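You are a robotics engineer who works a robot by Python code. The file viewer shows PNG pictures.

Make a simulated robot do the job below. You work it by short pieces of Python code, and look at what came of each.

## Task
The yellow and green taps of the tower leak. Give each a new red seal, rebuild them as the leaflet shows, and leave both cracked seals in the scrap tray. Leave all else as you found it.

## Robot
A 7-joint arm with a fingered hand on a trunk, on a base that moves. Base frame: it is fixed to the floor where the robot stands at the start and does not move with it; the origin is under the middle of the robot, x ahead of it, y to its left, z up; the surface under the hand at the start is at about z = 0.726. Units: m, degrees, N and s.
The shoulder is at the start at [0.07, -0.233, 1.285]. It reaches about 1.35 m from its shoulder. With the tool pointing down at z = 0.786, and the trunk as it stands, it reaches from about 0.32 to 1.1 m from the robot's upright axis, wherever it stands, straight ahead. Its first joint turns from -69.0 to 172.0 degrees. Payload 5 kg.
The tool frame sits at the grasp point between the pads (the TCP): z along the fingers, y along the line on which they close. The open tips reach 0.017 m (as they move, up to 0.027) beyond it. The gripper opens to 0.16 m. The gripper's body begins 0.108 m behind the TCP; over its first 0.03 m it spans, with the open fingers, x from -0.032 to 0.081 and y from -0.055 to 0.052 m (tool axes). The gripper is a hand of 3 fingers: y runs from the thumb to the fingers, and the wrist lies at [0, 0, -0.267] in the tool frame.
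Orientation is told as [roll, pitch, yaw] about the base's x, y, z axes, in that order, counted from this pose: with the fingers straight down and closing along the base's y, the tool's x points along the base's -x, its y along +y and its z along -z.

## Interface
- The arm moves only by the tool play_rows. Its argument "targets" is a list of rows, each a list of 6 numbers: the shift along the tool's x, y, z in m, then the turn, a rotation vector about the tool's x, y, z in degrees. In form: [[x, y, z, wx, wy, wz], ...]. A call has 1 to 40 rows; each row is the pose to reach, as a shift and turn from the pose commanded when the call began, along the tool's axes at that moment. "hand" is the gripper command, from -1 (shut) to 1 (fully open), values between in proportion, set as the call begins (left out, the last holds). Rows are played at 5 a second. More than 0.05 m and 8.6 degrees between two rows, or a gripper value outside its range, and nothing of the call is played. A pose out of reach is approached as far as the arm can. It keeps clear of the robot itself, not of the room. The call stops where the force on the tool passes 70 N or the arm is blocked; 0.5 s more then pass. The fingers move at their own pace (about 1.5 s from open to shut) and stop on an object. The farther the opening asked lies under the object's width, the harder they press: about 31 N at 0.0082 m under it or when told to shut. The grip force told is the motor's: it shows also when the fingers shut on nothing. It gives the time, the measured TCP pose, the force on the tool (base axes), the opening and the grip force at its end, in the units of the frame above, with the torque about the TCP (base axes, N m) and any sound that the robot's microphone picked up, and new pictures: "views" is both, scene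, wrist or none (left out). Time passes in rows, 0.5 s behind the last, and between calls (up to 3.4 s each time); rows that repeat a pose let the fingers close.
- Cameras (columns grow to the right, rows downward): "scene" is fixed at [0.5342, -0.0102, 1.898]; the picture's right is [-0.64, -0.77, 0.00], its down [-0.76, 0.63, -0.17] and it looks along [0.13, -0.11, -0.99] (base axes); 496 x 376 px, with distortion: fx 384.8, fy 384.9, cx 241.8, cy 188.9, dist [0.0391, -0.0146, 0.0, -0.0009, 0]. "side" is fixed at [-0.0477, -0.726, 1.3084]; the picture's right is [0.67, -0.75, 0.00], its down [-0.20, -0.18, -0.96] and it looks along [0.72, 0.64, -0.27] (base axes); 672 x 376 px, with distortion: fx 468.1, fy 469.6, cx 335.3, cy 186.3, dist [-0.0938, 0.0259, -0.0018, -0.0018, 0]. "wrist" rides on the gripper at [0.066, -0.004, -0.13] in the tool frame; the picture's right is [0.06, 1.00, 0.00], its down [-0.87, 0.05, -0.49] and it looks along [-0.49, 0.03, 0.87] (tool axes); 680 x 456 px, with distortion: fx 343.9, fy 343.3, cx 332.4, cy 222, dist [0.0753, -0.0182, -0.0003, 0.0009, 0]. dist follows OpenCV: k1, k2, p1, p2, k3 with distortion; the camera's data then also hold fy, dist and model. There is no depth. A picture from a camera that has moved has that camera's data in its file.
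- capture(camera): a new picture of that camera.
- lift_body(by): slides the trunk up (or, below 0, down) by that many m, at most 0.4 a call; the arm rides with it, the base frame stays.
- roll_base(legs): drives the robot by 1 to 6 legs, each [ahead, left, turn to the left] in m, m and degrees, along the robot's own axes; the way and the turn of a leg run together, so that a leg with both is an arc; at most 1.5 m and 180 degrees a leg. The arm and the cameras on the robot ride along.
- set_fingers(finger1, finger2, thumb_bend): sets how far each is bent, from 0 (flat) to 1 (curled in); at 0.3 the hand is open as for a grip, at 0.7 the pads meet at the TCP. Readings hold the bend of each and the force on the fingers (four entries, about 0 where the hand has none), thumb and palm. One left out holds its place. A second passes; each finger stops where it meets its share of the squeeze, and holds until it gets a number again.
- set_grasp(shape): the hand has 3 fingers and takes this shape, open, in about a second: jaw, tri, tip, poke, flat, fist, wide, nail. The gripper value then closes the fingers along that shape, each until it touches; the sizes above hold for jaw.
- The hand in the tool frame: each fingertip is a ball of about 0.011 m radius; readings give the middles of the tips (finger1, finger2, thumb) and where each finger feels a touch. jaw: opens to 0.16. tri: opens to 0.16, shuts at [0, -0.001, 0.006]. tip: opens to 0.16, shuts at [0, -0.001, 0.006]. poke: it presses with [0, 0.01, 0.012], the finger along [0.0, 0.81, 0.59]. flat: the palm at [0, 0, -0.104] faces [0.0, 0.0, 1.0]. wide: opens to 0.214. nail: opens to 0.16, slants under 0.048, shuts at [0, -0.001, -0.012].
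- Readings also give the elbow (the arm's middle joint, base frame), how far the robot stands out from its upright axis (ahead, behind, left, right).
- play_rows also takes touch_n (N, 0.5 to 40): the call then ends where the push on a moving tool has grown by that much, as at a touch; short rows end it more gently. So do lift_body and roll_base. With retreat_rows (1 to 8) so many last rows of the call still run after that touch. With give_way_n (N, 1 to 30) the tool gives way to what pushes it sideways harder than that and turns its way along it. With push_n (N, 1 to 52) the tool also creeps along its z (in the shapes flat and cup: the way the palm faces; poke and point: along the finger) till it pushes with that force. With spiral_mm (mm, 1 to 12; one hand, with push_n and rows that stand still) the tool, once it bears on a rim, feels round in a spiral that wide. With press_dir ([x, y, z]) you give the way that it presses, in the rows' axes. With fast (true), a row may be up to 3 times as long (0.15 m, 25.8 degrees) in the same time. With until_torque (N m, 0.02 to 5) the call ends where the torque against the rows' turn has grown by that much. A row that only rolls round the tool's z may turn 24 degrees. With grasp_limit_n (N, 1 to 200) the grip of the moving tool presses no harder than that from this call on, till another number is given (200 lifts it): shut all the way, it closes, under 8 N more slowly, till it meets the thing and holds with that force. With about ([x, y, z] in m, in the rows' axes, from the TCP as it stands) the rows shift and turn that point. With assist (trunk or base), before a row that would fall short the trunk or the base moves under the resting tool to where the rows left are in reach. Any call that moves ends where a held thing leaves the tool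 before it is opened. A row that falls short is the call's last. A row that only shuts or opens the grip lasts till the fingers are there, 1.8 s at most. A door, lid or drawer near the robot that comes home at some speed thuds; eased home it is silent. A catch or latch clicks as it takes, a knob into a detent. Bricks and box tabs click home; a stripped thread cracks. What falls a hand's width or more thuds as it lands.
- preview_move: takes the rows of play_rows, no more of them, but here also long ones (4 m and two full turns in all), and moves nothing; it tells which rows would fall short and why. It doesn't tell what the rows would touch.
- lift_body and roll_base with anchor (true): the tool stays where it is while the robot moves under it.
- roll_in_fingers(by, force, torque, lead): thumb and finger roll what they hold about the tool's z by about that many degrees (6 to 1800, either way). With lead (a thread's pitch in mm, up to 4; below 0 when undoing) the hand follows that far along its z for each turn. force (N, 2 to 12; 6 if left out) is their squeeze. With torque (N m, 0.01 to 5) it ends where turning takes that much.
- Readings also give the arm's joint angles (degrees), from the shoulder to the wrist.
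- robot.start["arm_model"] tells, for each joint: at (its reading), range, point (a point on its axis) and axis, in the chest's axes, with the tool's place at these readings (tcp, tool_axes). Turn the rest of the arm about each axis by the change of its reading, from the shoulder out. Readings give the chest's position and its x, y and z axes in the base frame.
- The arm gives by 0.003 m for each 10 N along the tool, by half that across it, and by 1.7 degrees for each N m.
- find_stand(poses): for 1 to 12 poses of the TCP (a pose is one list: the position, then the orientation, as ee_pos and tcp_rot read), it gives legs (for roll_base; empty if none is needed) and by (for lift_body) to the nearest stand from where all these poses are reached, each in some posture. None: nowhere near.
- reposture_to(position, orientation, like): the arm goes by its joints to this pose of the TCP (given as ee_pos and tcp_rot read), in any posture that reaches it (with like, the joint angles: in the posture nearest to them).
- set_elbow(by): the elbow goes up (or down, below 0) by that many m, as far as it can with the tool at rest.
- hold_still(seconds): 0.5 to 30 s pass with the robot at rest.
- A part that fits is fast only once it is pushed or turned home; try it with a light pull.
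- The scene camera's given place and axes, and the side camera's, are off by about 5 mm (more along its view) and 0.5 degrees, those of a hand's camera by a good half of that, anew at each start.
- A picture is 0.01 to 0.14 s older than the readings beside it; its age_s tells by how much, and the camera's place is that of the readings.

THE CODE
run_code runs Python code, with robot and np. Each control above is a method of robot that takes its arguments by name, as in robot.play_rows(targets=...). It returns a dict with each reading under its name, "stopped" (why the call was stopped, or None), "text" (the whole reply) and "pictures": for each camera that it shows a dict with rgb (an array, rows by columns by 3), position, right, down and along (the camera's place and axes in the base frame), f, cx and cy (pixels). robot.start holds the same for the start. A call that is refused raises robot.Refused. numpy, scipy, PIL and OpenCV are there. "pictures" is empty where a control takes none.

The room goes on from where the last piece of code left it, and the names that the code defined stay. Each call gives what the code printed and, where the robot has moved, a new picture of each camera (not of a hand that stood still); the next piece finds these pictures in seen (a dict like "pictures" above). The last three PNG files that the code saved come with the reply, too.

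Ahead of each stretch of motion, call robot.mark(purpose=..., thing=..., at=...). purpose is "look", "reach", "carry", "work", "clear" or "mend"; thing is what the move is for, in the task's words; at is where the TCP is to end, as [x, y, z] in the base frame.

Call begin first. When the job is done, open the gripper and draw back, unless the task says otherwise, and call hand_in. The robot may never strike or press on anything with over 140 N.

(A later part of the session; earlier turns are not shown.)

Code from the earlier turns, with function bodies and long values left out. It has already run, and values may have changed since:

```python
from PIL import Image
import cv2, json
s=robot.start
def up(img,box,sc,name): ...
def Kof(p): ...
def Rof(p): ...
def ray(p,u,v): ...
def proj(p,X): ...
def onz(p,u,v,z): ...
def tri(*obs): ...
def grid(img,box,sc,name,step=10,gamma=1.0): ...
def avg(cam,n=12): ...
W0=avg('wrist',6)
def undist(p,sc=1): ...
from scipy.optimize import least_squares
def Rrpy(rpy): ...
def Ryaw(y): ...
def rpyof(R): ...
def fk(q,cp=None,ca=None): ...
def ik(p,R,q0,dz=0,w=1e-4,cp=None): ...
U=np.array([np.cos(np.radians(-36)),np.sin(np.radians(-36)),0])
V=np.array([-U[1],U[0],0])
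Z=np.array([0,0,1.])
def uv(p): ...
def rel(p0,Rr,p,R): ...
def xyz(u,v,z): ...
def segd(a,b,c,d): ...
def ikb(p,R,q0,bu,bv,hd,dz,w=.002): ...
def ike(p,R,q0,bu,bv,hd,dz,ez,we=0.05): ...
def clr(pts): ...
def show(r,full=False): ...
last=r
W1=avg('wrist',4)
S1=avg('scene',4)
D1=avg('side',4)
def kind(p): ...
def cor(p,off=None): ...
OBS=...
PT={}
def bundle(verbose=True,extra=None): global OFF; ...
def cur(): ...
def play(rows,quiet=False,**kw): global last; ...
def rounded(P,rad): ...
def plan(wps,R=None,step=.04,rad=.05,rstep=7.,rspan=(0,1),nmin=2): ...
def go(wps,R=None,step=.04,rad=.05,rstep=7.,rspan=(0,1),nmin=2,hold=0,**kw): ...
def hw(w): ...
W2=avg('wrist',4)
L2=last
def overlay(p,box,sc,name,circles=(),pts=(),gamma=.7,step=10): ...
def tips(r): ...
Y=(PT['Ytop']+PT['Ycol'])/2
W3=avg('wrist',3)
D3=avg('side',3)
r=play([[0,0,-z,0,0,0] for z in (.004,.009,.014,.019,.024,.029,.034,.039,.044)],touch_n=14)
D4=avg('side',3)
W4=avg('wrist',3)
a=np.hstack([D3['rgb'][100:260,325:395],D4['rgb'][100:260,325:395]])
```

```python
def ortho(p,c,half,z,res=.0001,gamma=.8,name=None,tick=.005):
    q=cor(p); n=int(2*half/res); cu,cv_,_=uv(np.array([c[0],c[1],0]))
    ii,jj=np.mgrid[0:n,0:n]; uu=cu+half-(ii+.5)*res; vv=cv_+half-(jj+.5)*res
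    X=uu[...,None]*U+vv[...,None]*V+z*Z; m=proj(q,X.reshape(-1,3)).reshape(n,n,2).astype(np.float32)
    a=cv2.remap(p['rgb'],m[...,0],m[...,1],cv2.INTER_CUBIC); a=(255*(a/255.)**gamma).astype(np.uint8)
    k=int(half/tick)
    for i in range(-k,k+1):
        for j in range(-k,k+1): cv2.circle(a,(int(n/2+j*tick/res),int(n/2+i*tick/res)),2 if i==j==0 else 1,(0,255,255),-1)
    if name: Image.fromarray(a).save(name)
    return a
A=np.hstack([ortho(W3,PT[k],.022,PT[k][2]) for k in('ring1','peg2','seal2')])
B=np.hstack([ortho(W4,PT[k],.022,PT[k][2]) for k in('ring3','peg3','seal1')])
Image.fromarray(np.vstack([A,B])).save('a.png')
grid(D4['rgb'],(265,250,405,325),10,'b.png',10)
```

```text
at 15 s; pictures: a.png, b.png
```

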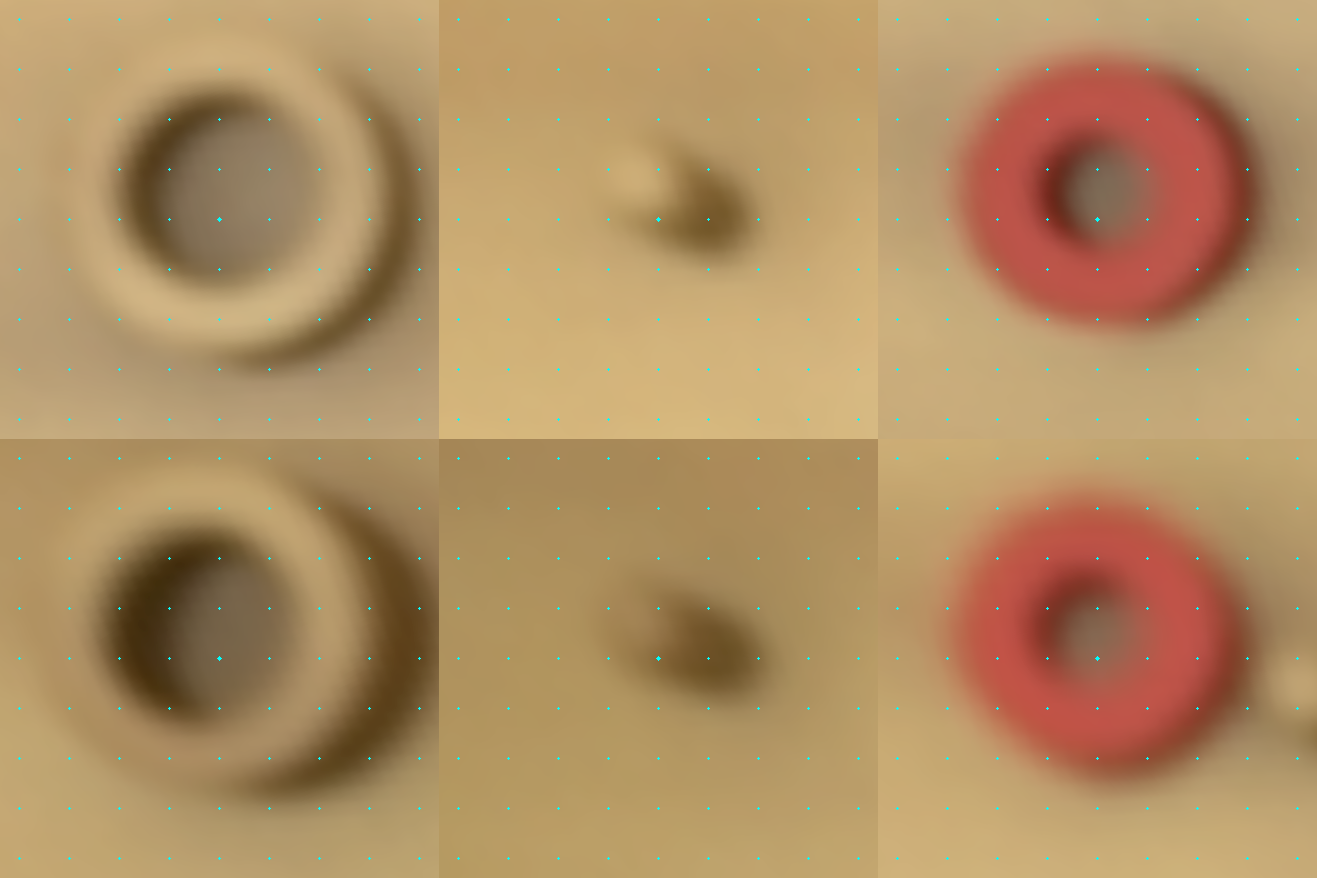

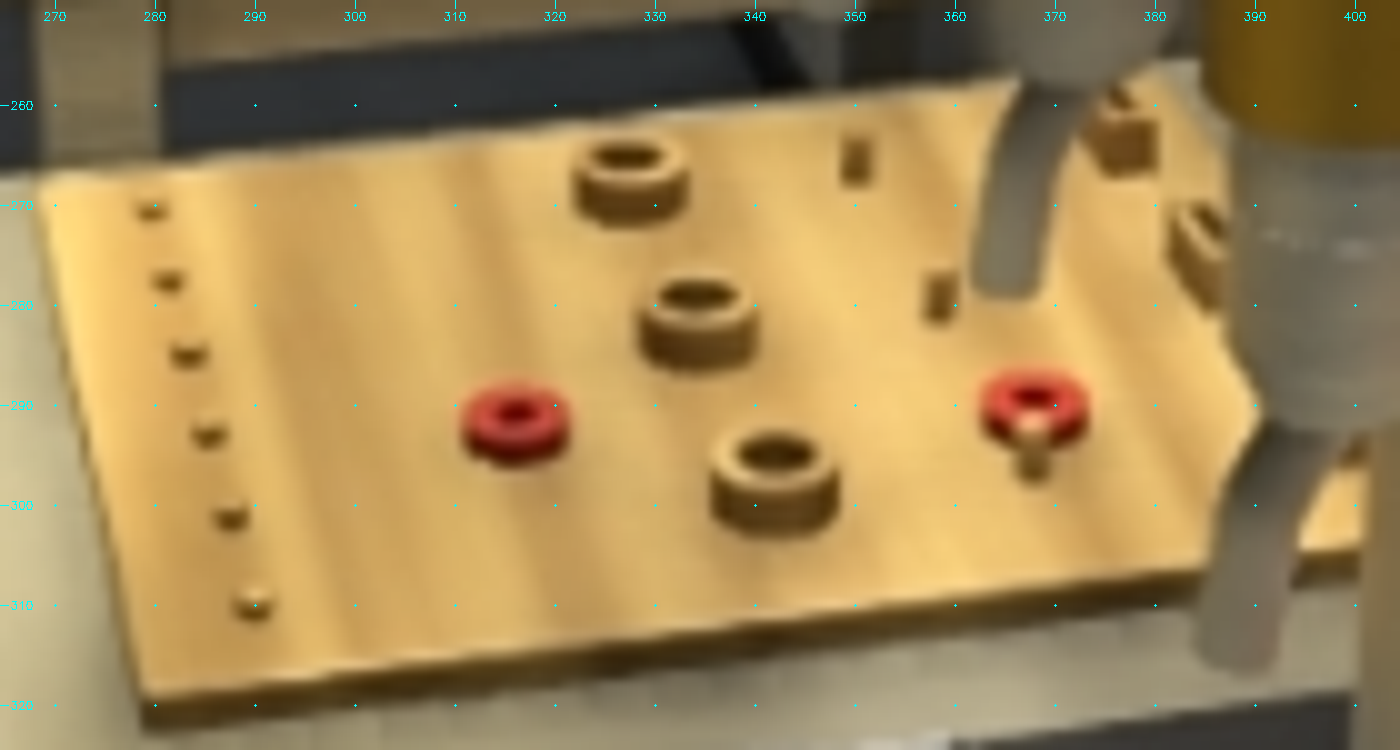

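```python
hoff=np.array([0,0.0036,0])
def tcpfor(X,yaw,off): return np.array(X)-Ryaw(yaw)@np.array(off)
def clr_now(r=None):
    r=r or last; _,_,pts=fk(r['joint angles'],r['chest position'],r['chest axes']); return round(float(clr(pts)),3),uv(pts[3]).round(3),uv(pts[4]).round(3)
t=tcpfor([PT['ring3'][0],PT['ring3'][1],0.85],-36,hoff)
robot.mark(purpose='carry',thing='yellow tap handle',at=[float(t[0]),float(t[1]),0.81])
r=go([xyz(.60,.36,1.19),xyz(uv(t)[0],uv(t)[1],.98),t],-36,rad=.1,step=.045); print(clr_now())
W5=avg('wrist',3)
overlay(W5,(270,80,400,210),8,'a.png',[(PT['ring3'],.010),(PT['ring3'],.0155)],[PT['ring3']],gamma=.8)
```

```text
stopped: None | time: 19.1 | ee_pos: [0.817, 0.0736, 0.8482] | tcp_rot: [-0.1, -0.1, -36.0] | contact_force: [-1.0, 0.9, -0.3] | torque: [-0.02, -0.03, 0.0] | gripper_width: 0.0162 | finger_force: 20.8 | joint angles: [81.5, -23.3, -117.4, 72.0, -64.8, -0.6, 83.5] | elbow: [0.5262, -0.1788, 1.3883]
    touch: [[0.0089, 0.0132, 0.0054], [-0.0099, 0.0117, 0.0049], [-0.0017, -0.01, 0.0035]] / joints allow a turn about the tool's z of: [100.0, -250.0]
(0.25, array([0.536, 0.169, 1.391]), array([0.615, 0.545, 1.209]))
at 19 s; pictures: scene, wrist, side, a.png
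```

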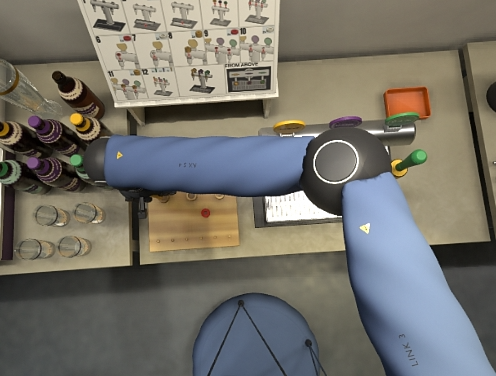

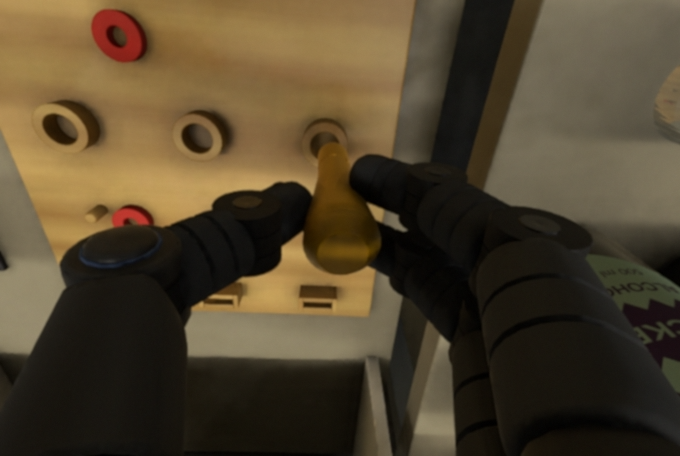

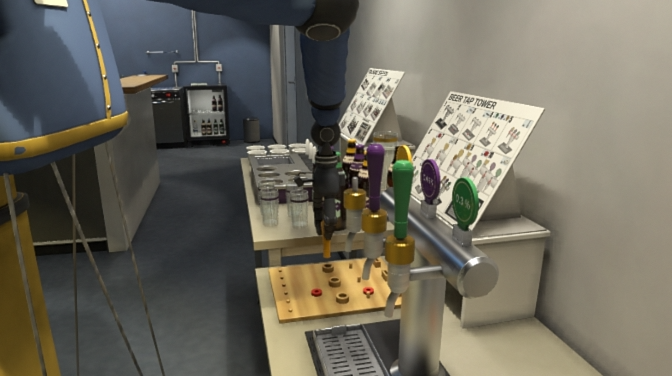

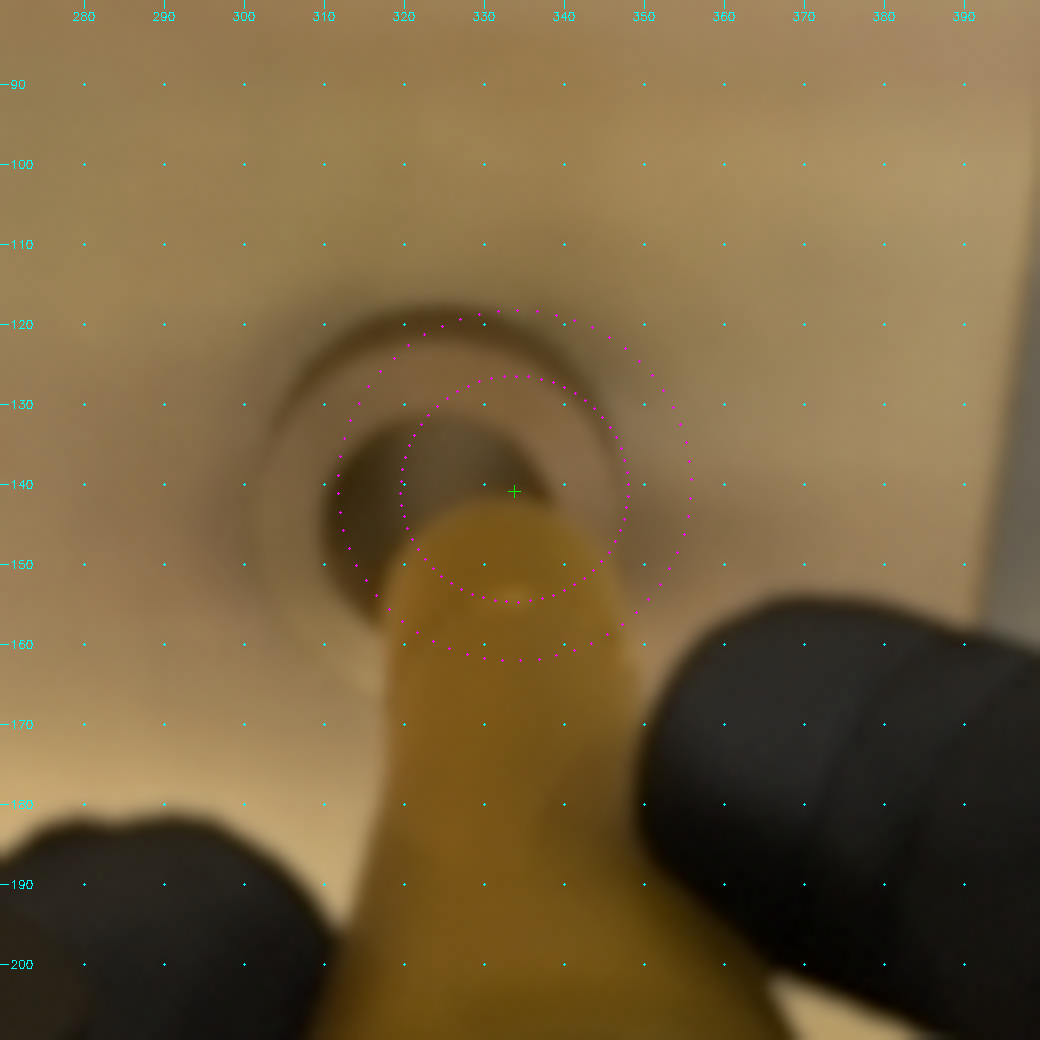

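```python
grid(W5['rgb'],(20,0,250,240),6,'a.png',10,.7)
D5=avg('side',4)
overlay(D5,(305,215,350,280),16,'b.png',[],[PT['ring3'],cur()[0]+cur()[1]@np.array([0,.0036,.08])],gamma=.8,step=5)
```

```text
at 19 s; pictures: a.png, b.png
```

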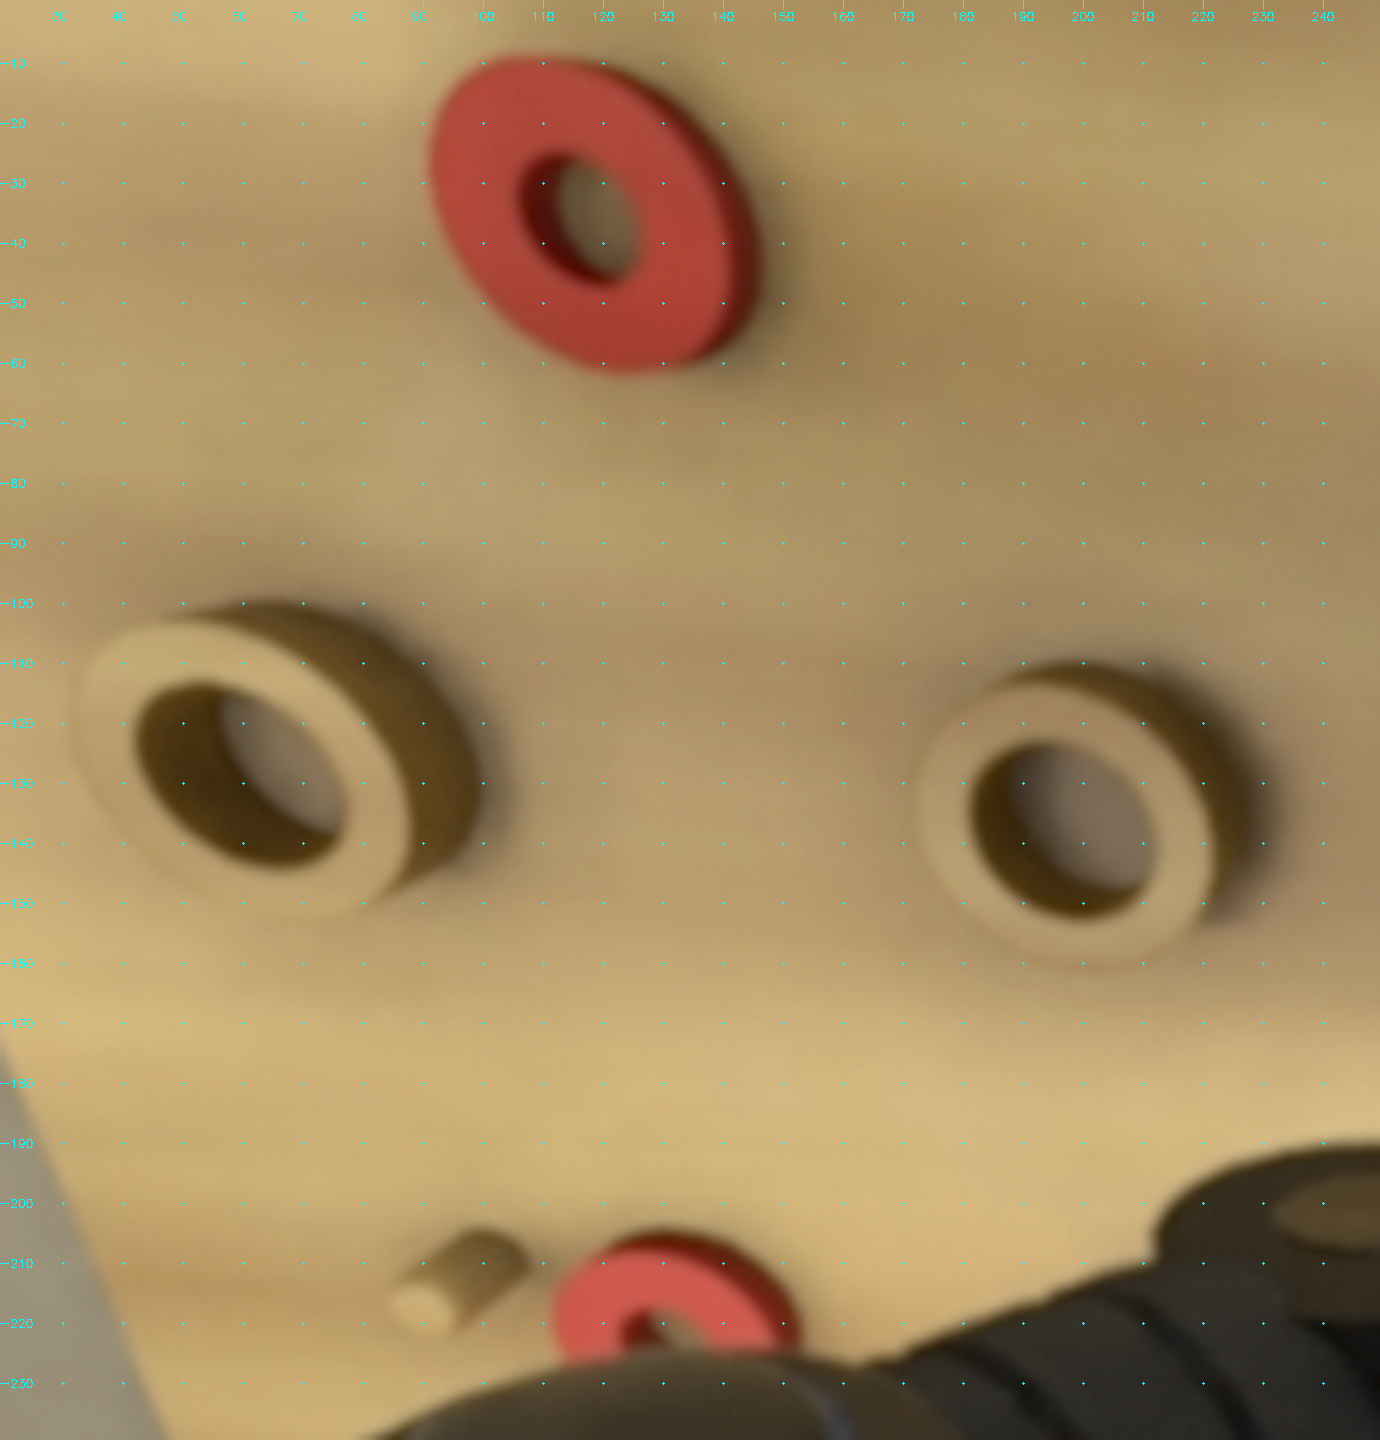

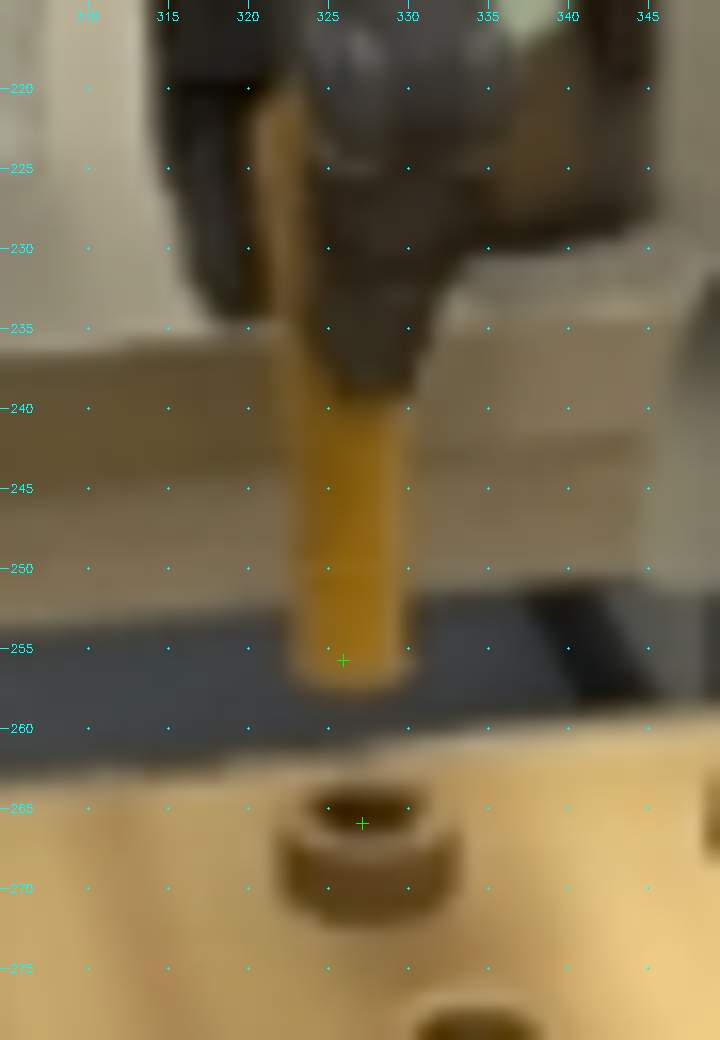

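```python
OBS['ring1'].append((W5,59.8,128.8));OBS['ring2'].append((W5,196.8,137.9));OBS['ring3'].append((W5,324.8,145.7));OBS['seal2'].append((W5,116.2,35.8));OBS['seal1'].append((W5,130.3,224.3))
OBS['ring3'][1]=(D1,327.2,265.1);OBS['ring2'][1]=(D1,334.1,279.0);OBS['ring1'][1]=(D1,342.1,294.8);OBS['seal2'][1]=(D1,316.1,290.7);OBS['seal1'][1]=(D1,368,289.1)
OBS['peg1']=[(W5,90,218),(W2,430.7,137),(D1,367.8,292)]
def extra(X,off):
    return np.r_[(X['ring1'][2]-X['ring2'][2])/.0003,(X['ring3'][2]-X['ring2'][2])/.0003,(X['seal1'][2]-X['seal2'][2])/.0003,(X['ring1']+X['ring3']-2*X['ring2'])/.0003,
      (X['Ytop']-X['Ycol'])[:2]/.0005,(X['Gtop']-X['Gcol'])[:2]/.0005,(X['Ptop']-X['Pcol'])[:2]/.0005,(X['bFR'][2]-X['bFL'][2])/.0005,(X['bBL'][2]-X['bFL'][2])/.0005]
bundle(extra=extra)
p,R=cur()
overlay(W5,(280,100,390,290),6,'a.png',[(PT['ring3'],.010),(p+R@np.array([0,.0036,.08]),.0086),(p+R@np.array([0,.0036,-.026]),.0095),(p+R@np.array([0,.0036,.058]),.0086)],[PT['ring3']],gamma=.7)
```

```text
scene [ 0.919  -1.3217 -2.0952] [0.0539 0.2775 0.1521]
side [3.4969 1.3273 2.1876] [-0.1712 -0.1229 -0.1176]
wrist [ 0.3665 -1.0897 -1.5069] [ 0.2024 -0.4251  0.0492]
Ytop [ 0.6017 -0.2002  1.1711] [0.6044 0.1917 1.1711] [(0.1, -0.2), (-0.0, 0.1), (0.4, -0.5), (0.0, 0.1), (0.3, 0.1)]
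Ptop [ 0.5316 -0.2983  1.1705] [0.6054 0.0711 1.1705] [(0.1, -0.0), (0.0, 0.0), (0.1, -0.1), (0.3, 0.5)]
Gtop [ 0.4618 -0.3961  1.1699] [ 0.6064 -0.049   1.1699] [(0.1, -0.0), (0.4, -0.0), (0.4, -0.8)]
Ycol [ 0.6016 -0.2001  1.0617] [0.6043 0.1917 1.0617] [(-0.2, 0.3), (-0.1, -0.1), (-0.2, 0.0), (-0.4, -0.3), (0.2, 1.1)]
Pcol [ 0.5318 -0.2984  1.0623] [0.6056 0.0712 1.0623] [(-0.2, 0.0), (-0.4, 0.1), (-0.3, -0.2), (-0.6, 0.6)]
Gcol [ 0.4619 -0.3962  1.0628] [ 0.6065 -0.049   1.0628] [(0.1, 0.0), (-0.1, 0.0), (-0.0, -0.1)]
seal1 [ 0.7923 -0.0915  0.7444] [0.6948 0.3916 0.7444] [(0.0, -0.1), (-0.1, 0.0), (-0.1, 0.0), (-0.4, 0.4), (0.4, -0.7)]
seal2 [0.7015 0.0002 0.7443] [0.5674 0.4125 0.7443] [(0.1, -0.2), (0.0, -0.1), (0.3, -0.1), (0.7, 0.0), (-0.4, 0.6), (-0.1, -0.4)]
ring1 [ 0.7202 -0.0689  0.7503] [0.6231 0.3676 0.7503] [(-0.2, -0.1), (0.0, 0.0), (-0.2, -0.3), (0.4, -0.4), (-0.3, 0.6), (-0.3, 0.1)]
ring2 [0.769  0.0003 0.7503] [0.622  0.4522 0.7503] [(0.1, -0.0), (0.1, 0.1), (1.1, -0.0), (0.1, -0.3), (-0.4, 0.4), (0.4, -0.1)]
ring3 [0.8178 0.0694 0.7504] [0.6208 0.5369 0.7504] [(0.2, 0.0), (0.1, 0.1), (0.3, 0.1), (-0.7, 0.6), (0.7, -0.7)]
bFR [ 0.5636 -0.0172  0.7362] [0.466  0.3173 0.7362] [(-0.1, -0.4), (0.2, -0.2)]
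bFL [0.7181 0.202  0.7363] [0.4622 0.5855 0.7363] [(-0.4, -0.0), (-0.3, -0.4)]
bBL [0.9839 0.0119 0.7362] [0.789  0.5879 0.7362] [(0.1, 0.0), (-0.8, 0.2), (0.3, -0.5)]
peg2 [ 0.8219 -0.0372  0.7478] [0.6868 0.453  0.7478] [(-0.5, 0.2), (0.3, 0.2), (-0.1, 0.1), (-0.1, 0.0)]
peg3 [0.8718 0.0331 0.7479] [0.6858 0.5392 0.7479] [(-0.6, 0.2), (0.4, 0.4), (-0.1, 0.5), (0.1, -0.0)]
peg1 [ 0.7726 -0.1065  0.7503] [0.6876 0.368  0.7503] [(0.0, -0.5), (-0.2, 0.4), (0.0, -0.2)]
at 19 s; pictures: a.png
```

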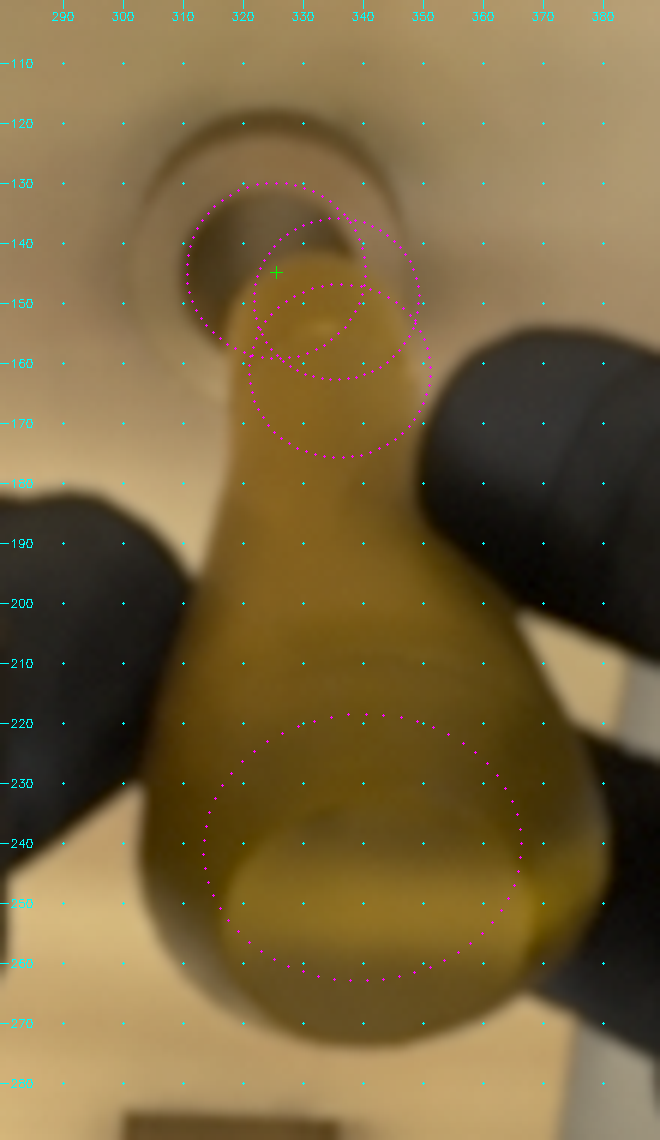

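```python
foot,e=tri((cor(W5),332,155.5),(cor(D5),326.3,256.1)); p,R=cur(); print(foot,e,R.T@(foot-p))
foot=onz(cor(W5),332,155.5,foot[2]); ring=onz(cor(W5),324.8,145.7,.7504); d=ring-foot; print(ring,uv(d))
top=onz(cor(W5),342,254,p[2]+.029); print('top in tool',R.T@(top-p),'foot',R.T@(foot-p))
t=p+d+[0,0,.004]
r=go([t],-36,step=.01)
W6=avg('wrist',3); grid(W6['rgb'],(280,110,390,210),9,'a.png',10,.7)
```

```text
[0.8189 0.0738 0.776 ] [0.0001, 0.0001] [-0.0013  0.0014  0.0722]
[0.8179 0.0688 0.7504] [ 0.0022 -0.0046 -0.0256]
top in tool [-0.0033  0.0045 -0.029 ] foot [-0.0013  0.0014  0.0722]
stopped: None | time: 20.6 | ee_pos: [0.8174, 0.0671, 0.8281] | tcp_rot: [-0.1, 0.1, -36.0] | contact_force: [0.0, -0.3, 0.4] | torque: [0.0, 0.01, 0.0] | gripper_width: 0.0162 | finger_force: 19.5 | joint angles: [76.0, -21.5, -112.8, 69.0, -69.1, -6.2, 78.4] | elbow: [0.5142, -0.1904, 1.3459]
    touch: [[0.01, 0.0115, 0.0054], [-0.0102, 0.0125, 0.0048], [-0.0003, -0.01, 0.0043]] / joints allow a turn about the tool's z of: [100.0, -250.0]
at 21 s; pictures: scene, wrist, side, a.png
```

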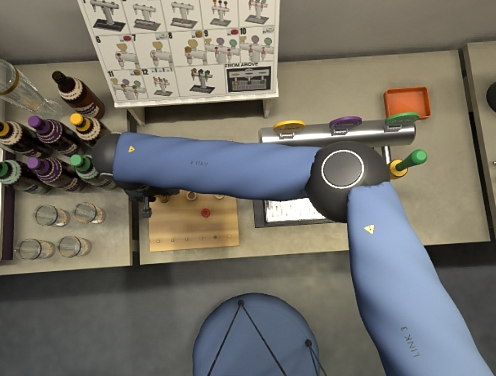

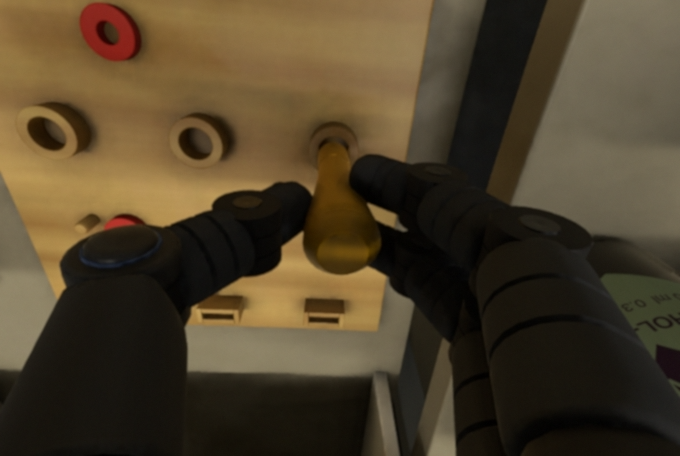

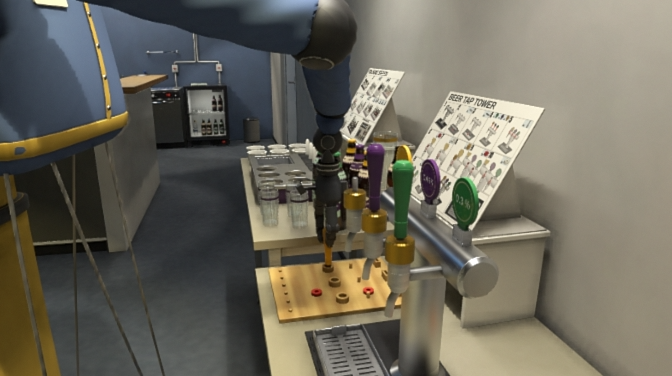

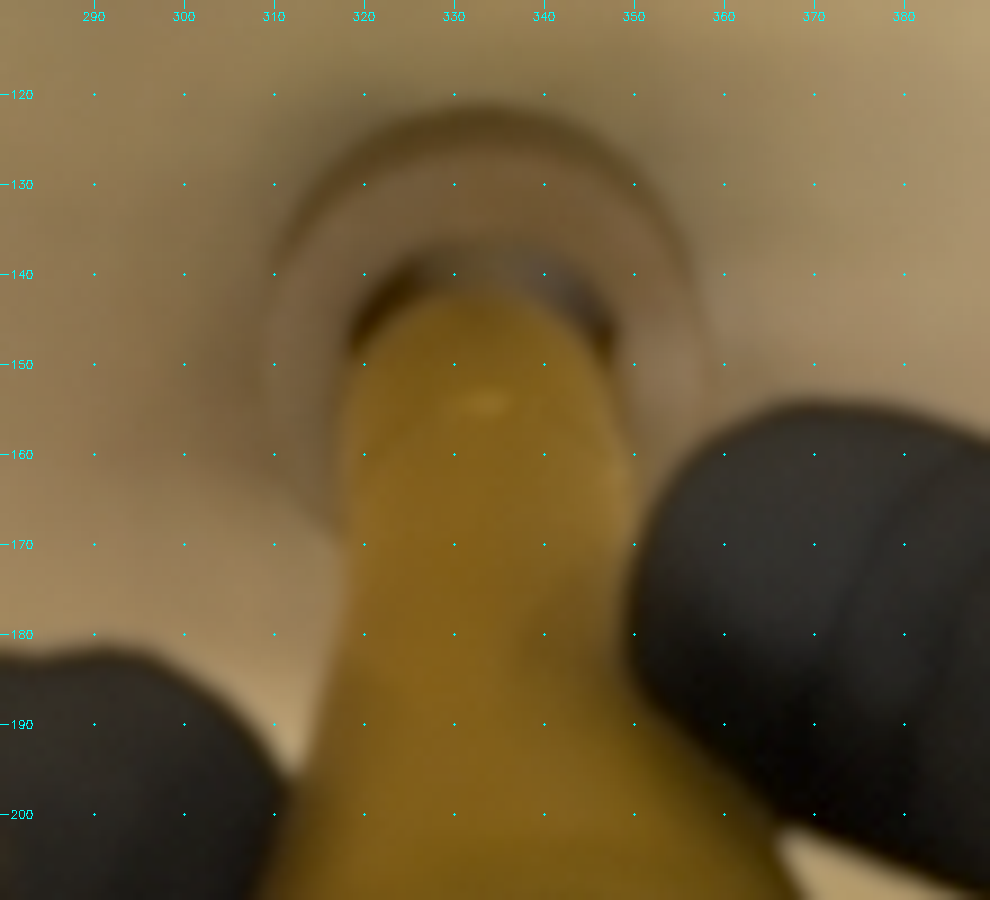

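```python
r=play([[0,0.0003,z,0,0,0] for z in (.004,.008,.012,.016,.019,.022,.025,.028)],touch_n=3); print(clr_now())
W6=avg('wrist',3); grid(W6['rgb'],(280,110,390,210),9,'a.png',10,.7)
```

```text
stopped: stopped in row 7: the force on the tool changed by as much as was asked; the commanded pose now lies on the row's line, as far along as the tool got | time: 22.4 | ee_pos: [0.8179, 0.0685, 0.808] | tcp_rot: [-0.1, 0.1, -36.0] | contact_force: [-0.9, -0.3, -1.0] | torque: [0.02, 0.0, 0.03] | gripper_width: 0.0165 | finger_force: 19.7 | joint angles: [74.5, -21.9, -113.8, 67.2, -68.2, -6.7, 77.3] | elbow: [0.5125, -0.1835, 1.3326]
    touch: [[0.0093, 0.0109, 0.0049], [-0.0103, 0.0116, 0.0051], [-0.0005, -0.0098, 0.004]] / joints allow a turn about the tool's z of: [100.0, -250.0]
(0.201, array([0.524, 0.159, 1.333]), array([0.63 , 0.538, 1.169]))
at 22 s; pictures: scene, wrist, side, a.png
```

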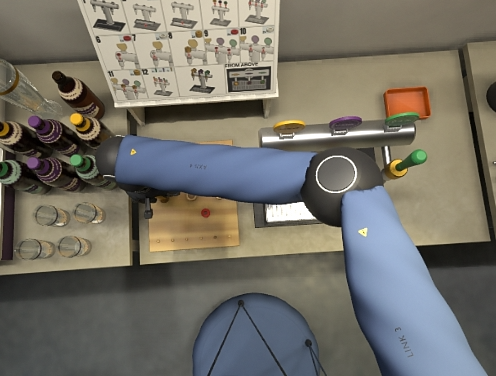

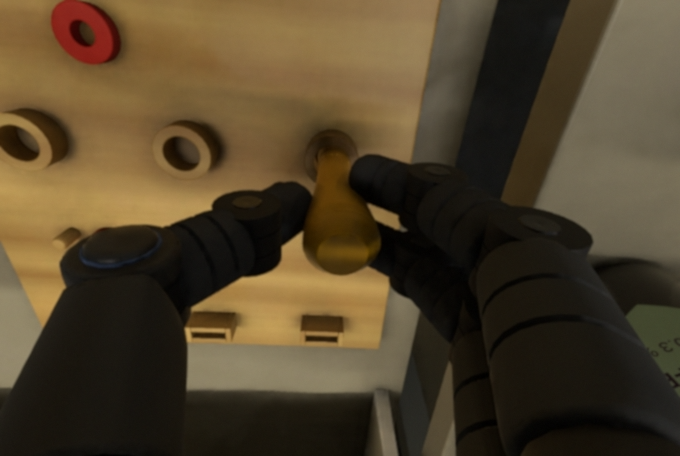

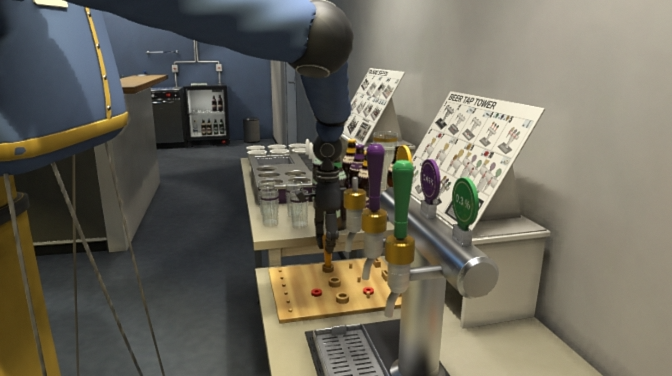

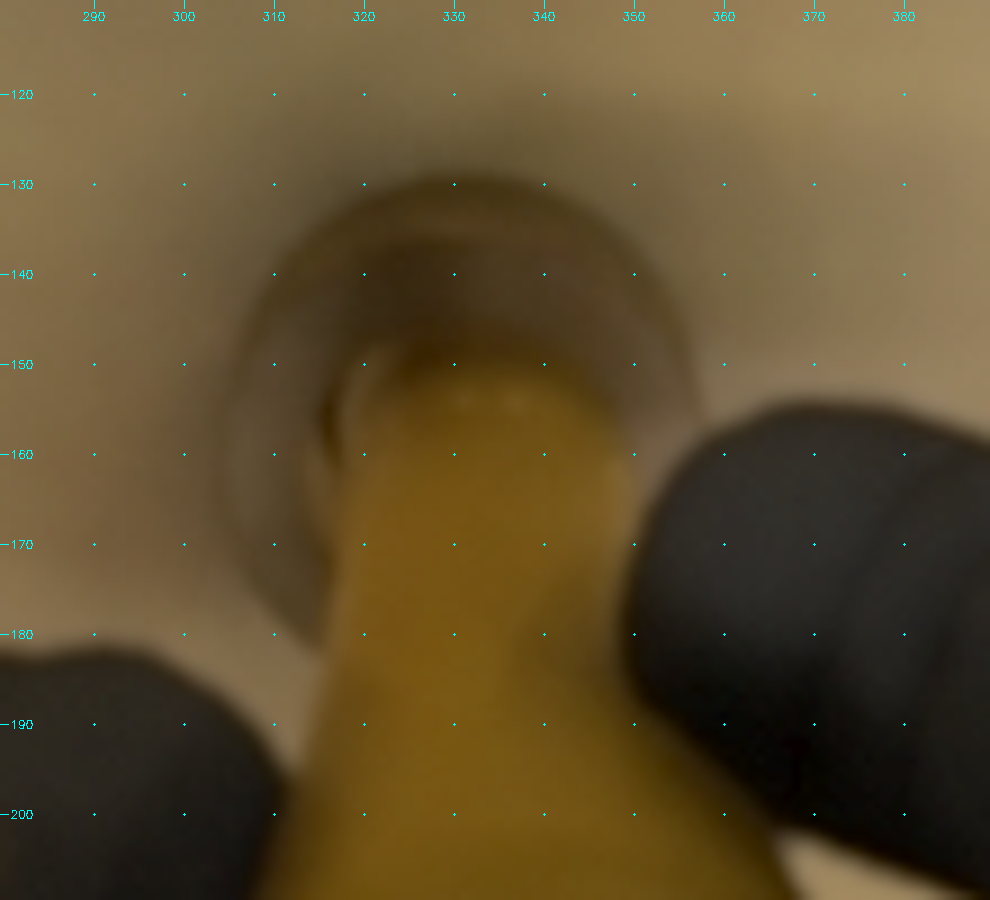

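```python
HYB=np.array(last['ee_pos'])
robot.mark(purpose='clear',thing='yellow tap handle',at=[0.818,0.068,0.88])
r=play([[0,0,0,0,0,0]]*2,hand=hw(.056))
r=go([HYB+[0,0,.065]],step=.03)
Y=PT['Ycol'].copy()
robot.mark(purpose='reach',thing='yellow tap collar',at=[float(Y[0]),float(Y[1]),1.051])
r=go([xyz(.61,.50,1.0),xyz(.595,.33,1.16),xyz(.604,.192,1.16),[Y[0],Y[1],1.112]],-110,rad=[.08,.08,.035],step=.045,rspan=(.15,.9)); print(clr_now())
W7=avg('wrist',3)
overlay(W7,(250,90,420,270),6,'a.png',[(PT['Ycol'],.0205),(PT['Ycol']+[0,0,.026],.0045)]+[(t,.011,'ball') for t in tips(last)],[PT['Ycol']],gamma=.7)
```

```text
stopped: None | time: 23.9 | ee_pos: [0.8175, 0.0682, 0.808] | tcp_rot: [0.0, 0.1, -36.0] | contact_force: [0.4, 0.4, 0.8] | torque: [-0.03, 0.02, 0.0] | gripper_width: 0.0563 | finger_force: 0.1 | joint angles: [74.5, -21.9, -113.8, 67.3, -68.2, -6.7, 77.3] | elbow: [0.5125, -0.1835, 1.3326]
    mean force: [-0.09, -0.14, -0.18] / joints allow a turn about the tool's z of: [100.0, -250.0]
stopped: None | time: 25.3 | ee_pos: [0.8175, 0.0693, 0.8734] | tcp_rot: [0.0, 0.0, -36.0] | contact_force: [0.1, 0.2, -0.8] | torque: [0.03, 0.0, -0.03] | gripper_width: 0.0563 | finger_force: 0.0 | joint angles: [78.5, -20.7, -109.3, 72.3, -72.4, -5.9, 80.3] | elbow: [0.5162, -0.2, 1.3715]
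    joints allow a turn about the tool's z of: [90.0, -250.0]
stopped: None | time: 29.8 | ee_pos: [0.6039, -0.2008, 1.1119] | tcp_rot: [-0.3, -0.1, -110.2] | contact_force: [0.0, -0.2, -0.2] | torque: [-0.03, -0.03, -0.04] | gripper_width: 0.0562 | finger_force: 0.1 | joint angles: [105.1, 14.0, -109.7, 112.7, -70.0, 7.5, 158.1] | elbow: [0.2836, -0.4423, 1.6192]
    joints allow a turn about the tool's z of: [10.0, -340.0]
(0.329, array([ 0.496, -0.189,  1.615]), array([0.594, 0.2  , 1.473]))
at 30 s; pictures: scene, wrist, side, a.png
```

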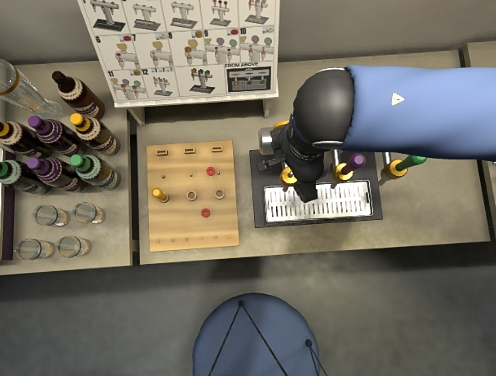

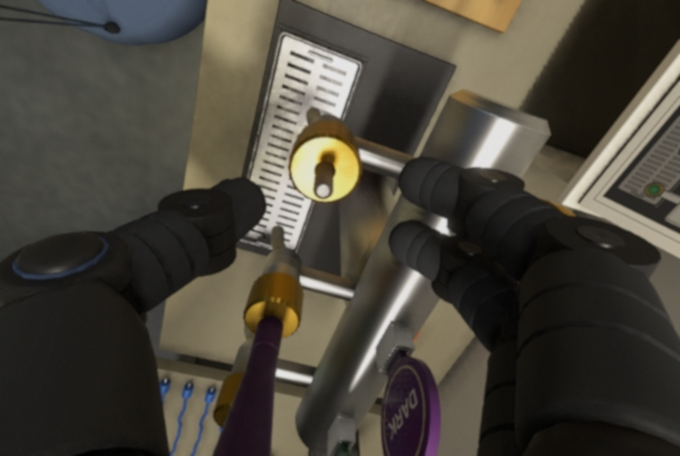

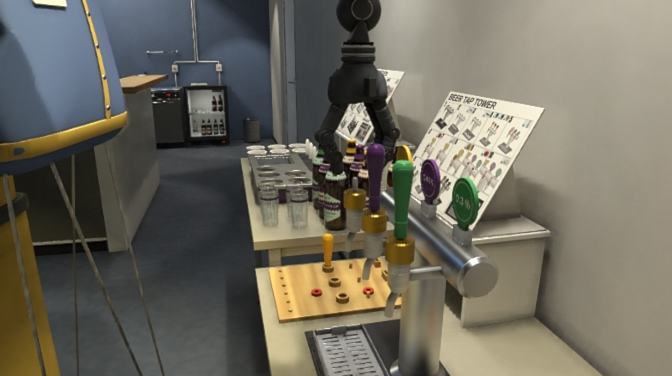

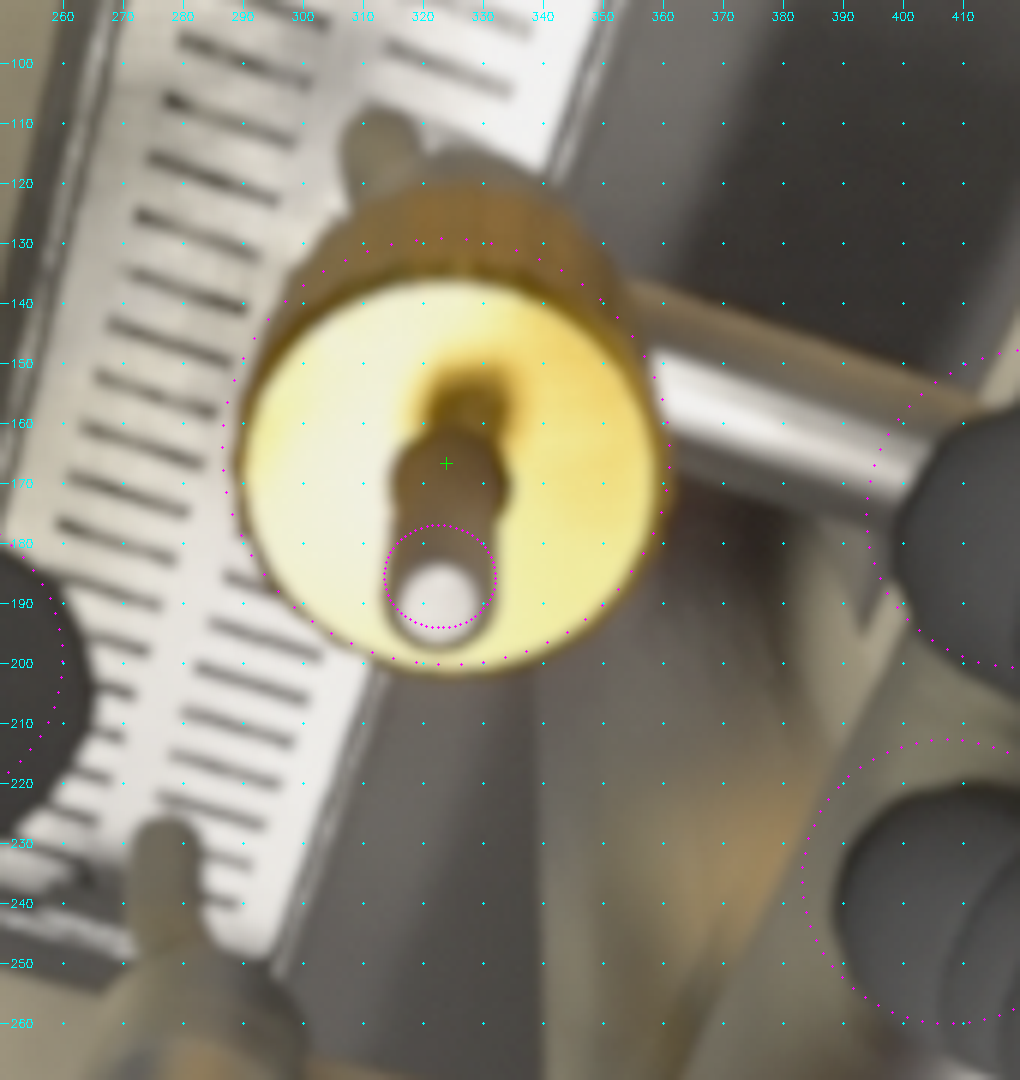

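```python
from scipy.ndimage import map_coordinates, gaussian_filter
# wrist camera nominal pose in the tool frame
def camtool(p,r):
    pp,R=np.array(r['ee_pos']),Rrpy(r['tcp_rot']); return R.T@(p['position']-pp),Rof(p)@R
print(camtool(W7,last),camtool(W2,L2),camtool(W0,s))
L7=last
OFF_early=np.r_[np.array([0.0597,-1.8459,-0.3324])/1000,np.radians([0.1243,-0.2158,-0.0141])]
def toolcam(p):
    q=dict(p); q['position']=CT[0]; q['right'],q['down'],q['along']=CT[1]; return q
cts=[camtool(W7,L7),camtool(W2,L2),camtool(W0,s)]
CT=(np.mean([c[0] for c in cts],0),np.mean([c[1] for c in cts],0))
def tipedges(p,T,angs):
    q=cor(toolcam(p),dict(wrist=OFF_early)); g=gaussian_filter(np.sqrt(p['rgb'].astype(float).mean(2)),.6)
    c=proj(q,T)[0]; rad=344*.011/np.linalg.norm(T-q['position']); out=[]
    for a in np.radians(angs):
        d=np.array([np.cos(a),np.sin(a)]); rr=np.linspace(rad-5,rad+9,57); pts=c+rr[:,None]*d
        v=map_coordinates(p['rgb'].astype(float).mean(2),[pts[:,1],pts[:,0]],order=1)
        gr=np.gradient(gaussian_filter(v,1.5)); i=np.argmax(gr)
        if v[-1]-v[0]>35 and 4<i<52: out.append(pts[i])
    return out
ED=[]
for p,r in[(W0,s),(W1,dict(fingertips=[[0.0148,0.0897,0.0061],[-0.0144,0.0902,0.0054],[0.0005,-0.0916,0.0055]])),(W2,L2),(W7,L7)]:
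    ft=np.array(r['fingertips']); ft[:,0]=[.015,-.015,0]; ft[:2,1]=ft[:2,1].mean(); ft[:,2]=[.006,.006,.005]
    for k,T in enumerate(ft):
        angs=np.arange(165,260,6) if k<2 else np.arange(-75,15,6)
        if T[1]>.08: angs=np.arange(190,280,6)
        if T[1]<-.08: angs=np.arange(-90,0,6)
        for e in tipedges(p,T,angs): ED.append((p,T,e,k))
def tipres(o):
    q=cor(toolcam(W0),dict(wrist=o)); out=[]
    for p,T,e,k in ED:
        oo,d=ray(q,*e); w=T-oo; out.append(np.linalg.norm(w-d*(w@d))-.011)
    return np.array(out)
prw=np.r_[[.003,.003,.004],[np.radians(.3)]*3]
rr=least_squares(lambda o:np.r_[o/prw,tipres(o)/.001],OFF_early,x_scale=.001,loss='soft_l1')
print(len(ED),rr.x[:3]*1000,np.degrees(rr.x[3:]),tipres(rr.x).std(),tipres(rr.x).mean())
for k in range(3): print(k,np.round(np.array([x for x,e in zip(tipres(rr.x),ED) if e[3]==k])*1000,1))
```

```text
(array([ 0.0652, -0.0035, -0.1294]), array([[ 0.0606,  0.9982, -0.0018],
       [-0.8706,  0.0519, -0.4891],
       [-0.4881,  0.0313,  0.8722]])) (array([ 0.0674, -0.0048, -0.1295]), array([[ 0.0626,  0.998 , -0.0004],
       [-0.8694,  0.0543, -0.491 ],
       [-0.4899,  0.0311,  0.8712]])) (array([ 0.0652, -0.0041, -0.1282]), array([[ 0.0615,  0.9981,  0.0007],
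       [-0.8687,  0.054 , -0.4923],
       [-0.4914,  0.0296,  0.8705]]))
138 [-0.1138 -1.8583 -1.0677] [-0.261  -0.0896  0.2955] 0.00032607029295677275 3.5120900244728125e-05
0 [-0.   0.1  0.1  0.1  0.   0.1  0.   0.1  0.1  0.1 -0.   0.1 -0.  -0.1 -0.1  0.8  0.3  0.2  0.2  0.2  0.2  0.2  0.2  0.2  0.1  0.1  0.1  0.  -0.1 -0.1 -0.
  0.1  1.9  0.1  0.1  0.2  0.2  0.2  0.2  0.1  0.1  0.  -0.2 -0.2  0.2  0.3  0.1  0.1  0.1  0.   0.2]
1 [ 0.   0.1  0.1  0.1  0.  -0.  -0.1 -0.4 -0.3 -0.2 -0.3 -0.2 -0.4 -0.3 -0.5 -0.  -0.1 -0.  -0.1 -0.3 -0.5 -0.6 -0.7 -0.   0.2  0.1 -0.  -0.  -0.  -0.  -0.1
 -0.3 -0.3 -0.2 -0.2 -0.3 -0.4 -0.6 -0.7]
2 [ 0.2  0.2  0.2  0.1  0.  -0.  -0.1 -0.1 -0.2 -0.2 -0.4  0.3  0.2  0.2  0.2  0.  -0.  -0.1 -0.2 -0.2 -0.3 -0.4  0.2  0.3  0.4  0.   0.  -0.   0.  -0.  -0.1
 -0.2 -0.1  0.2  0.7  0.3  0.2  0.1  0.1  0.5  1.7  0.2  0.3  0.2  0.2  0.1  0.3  0.5]
at 30 s; pictures: none, as the robot has not moved
```

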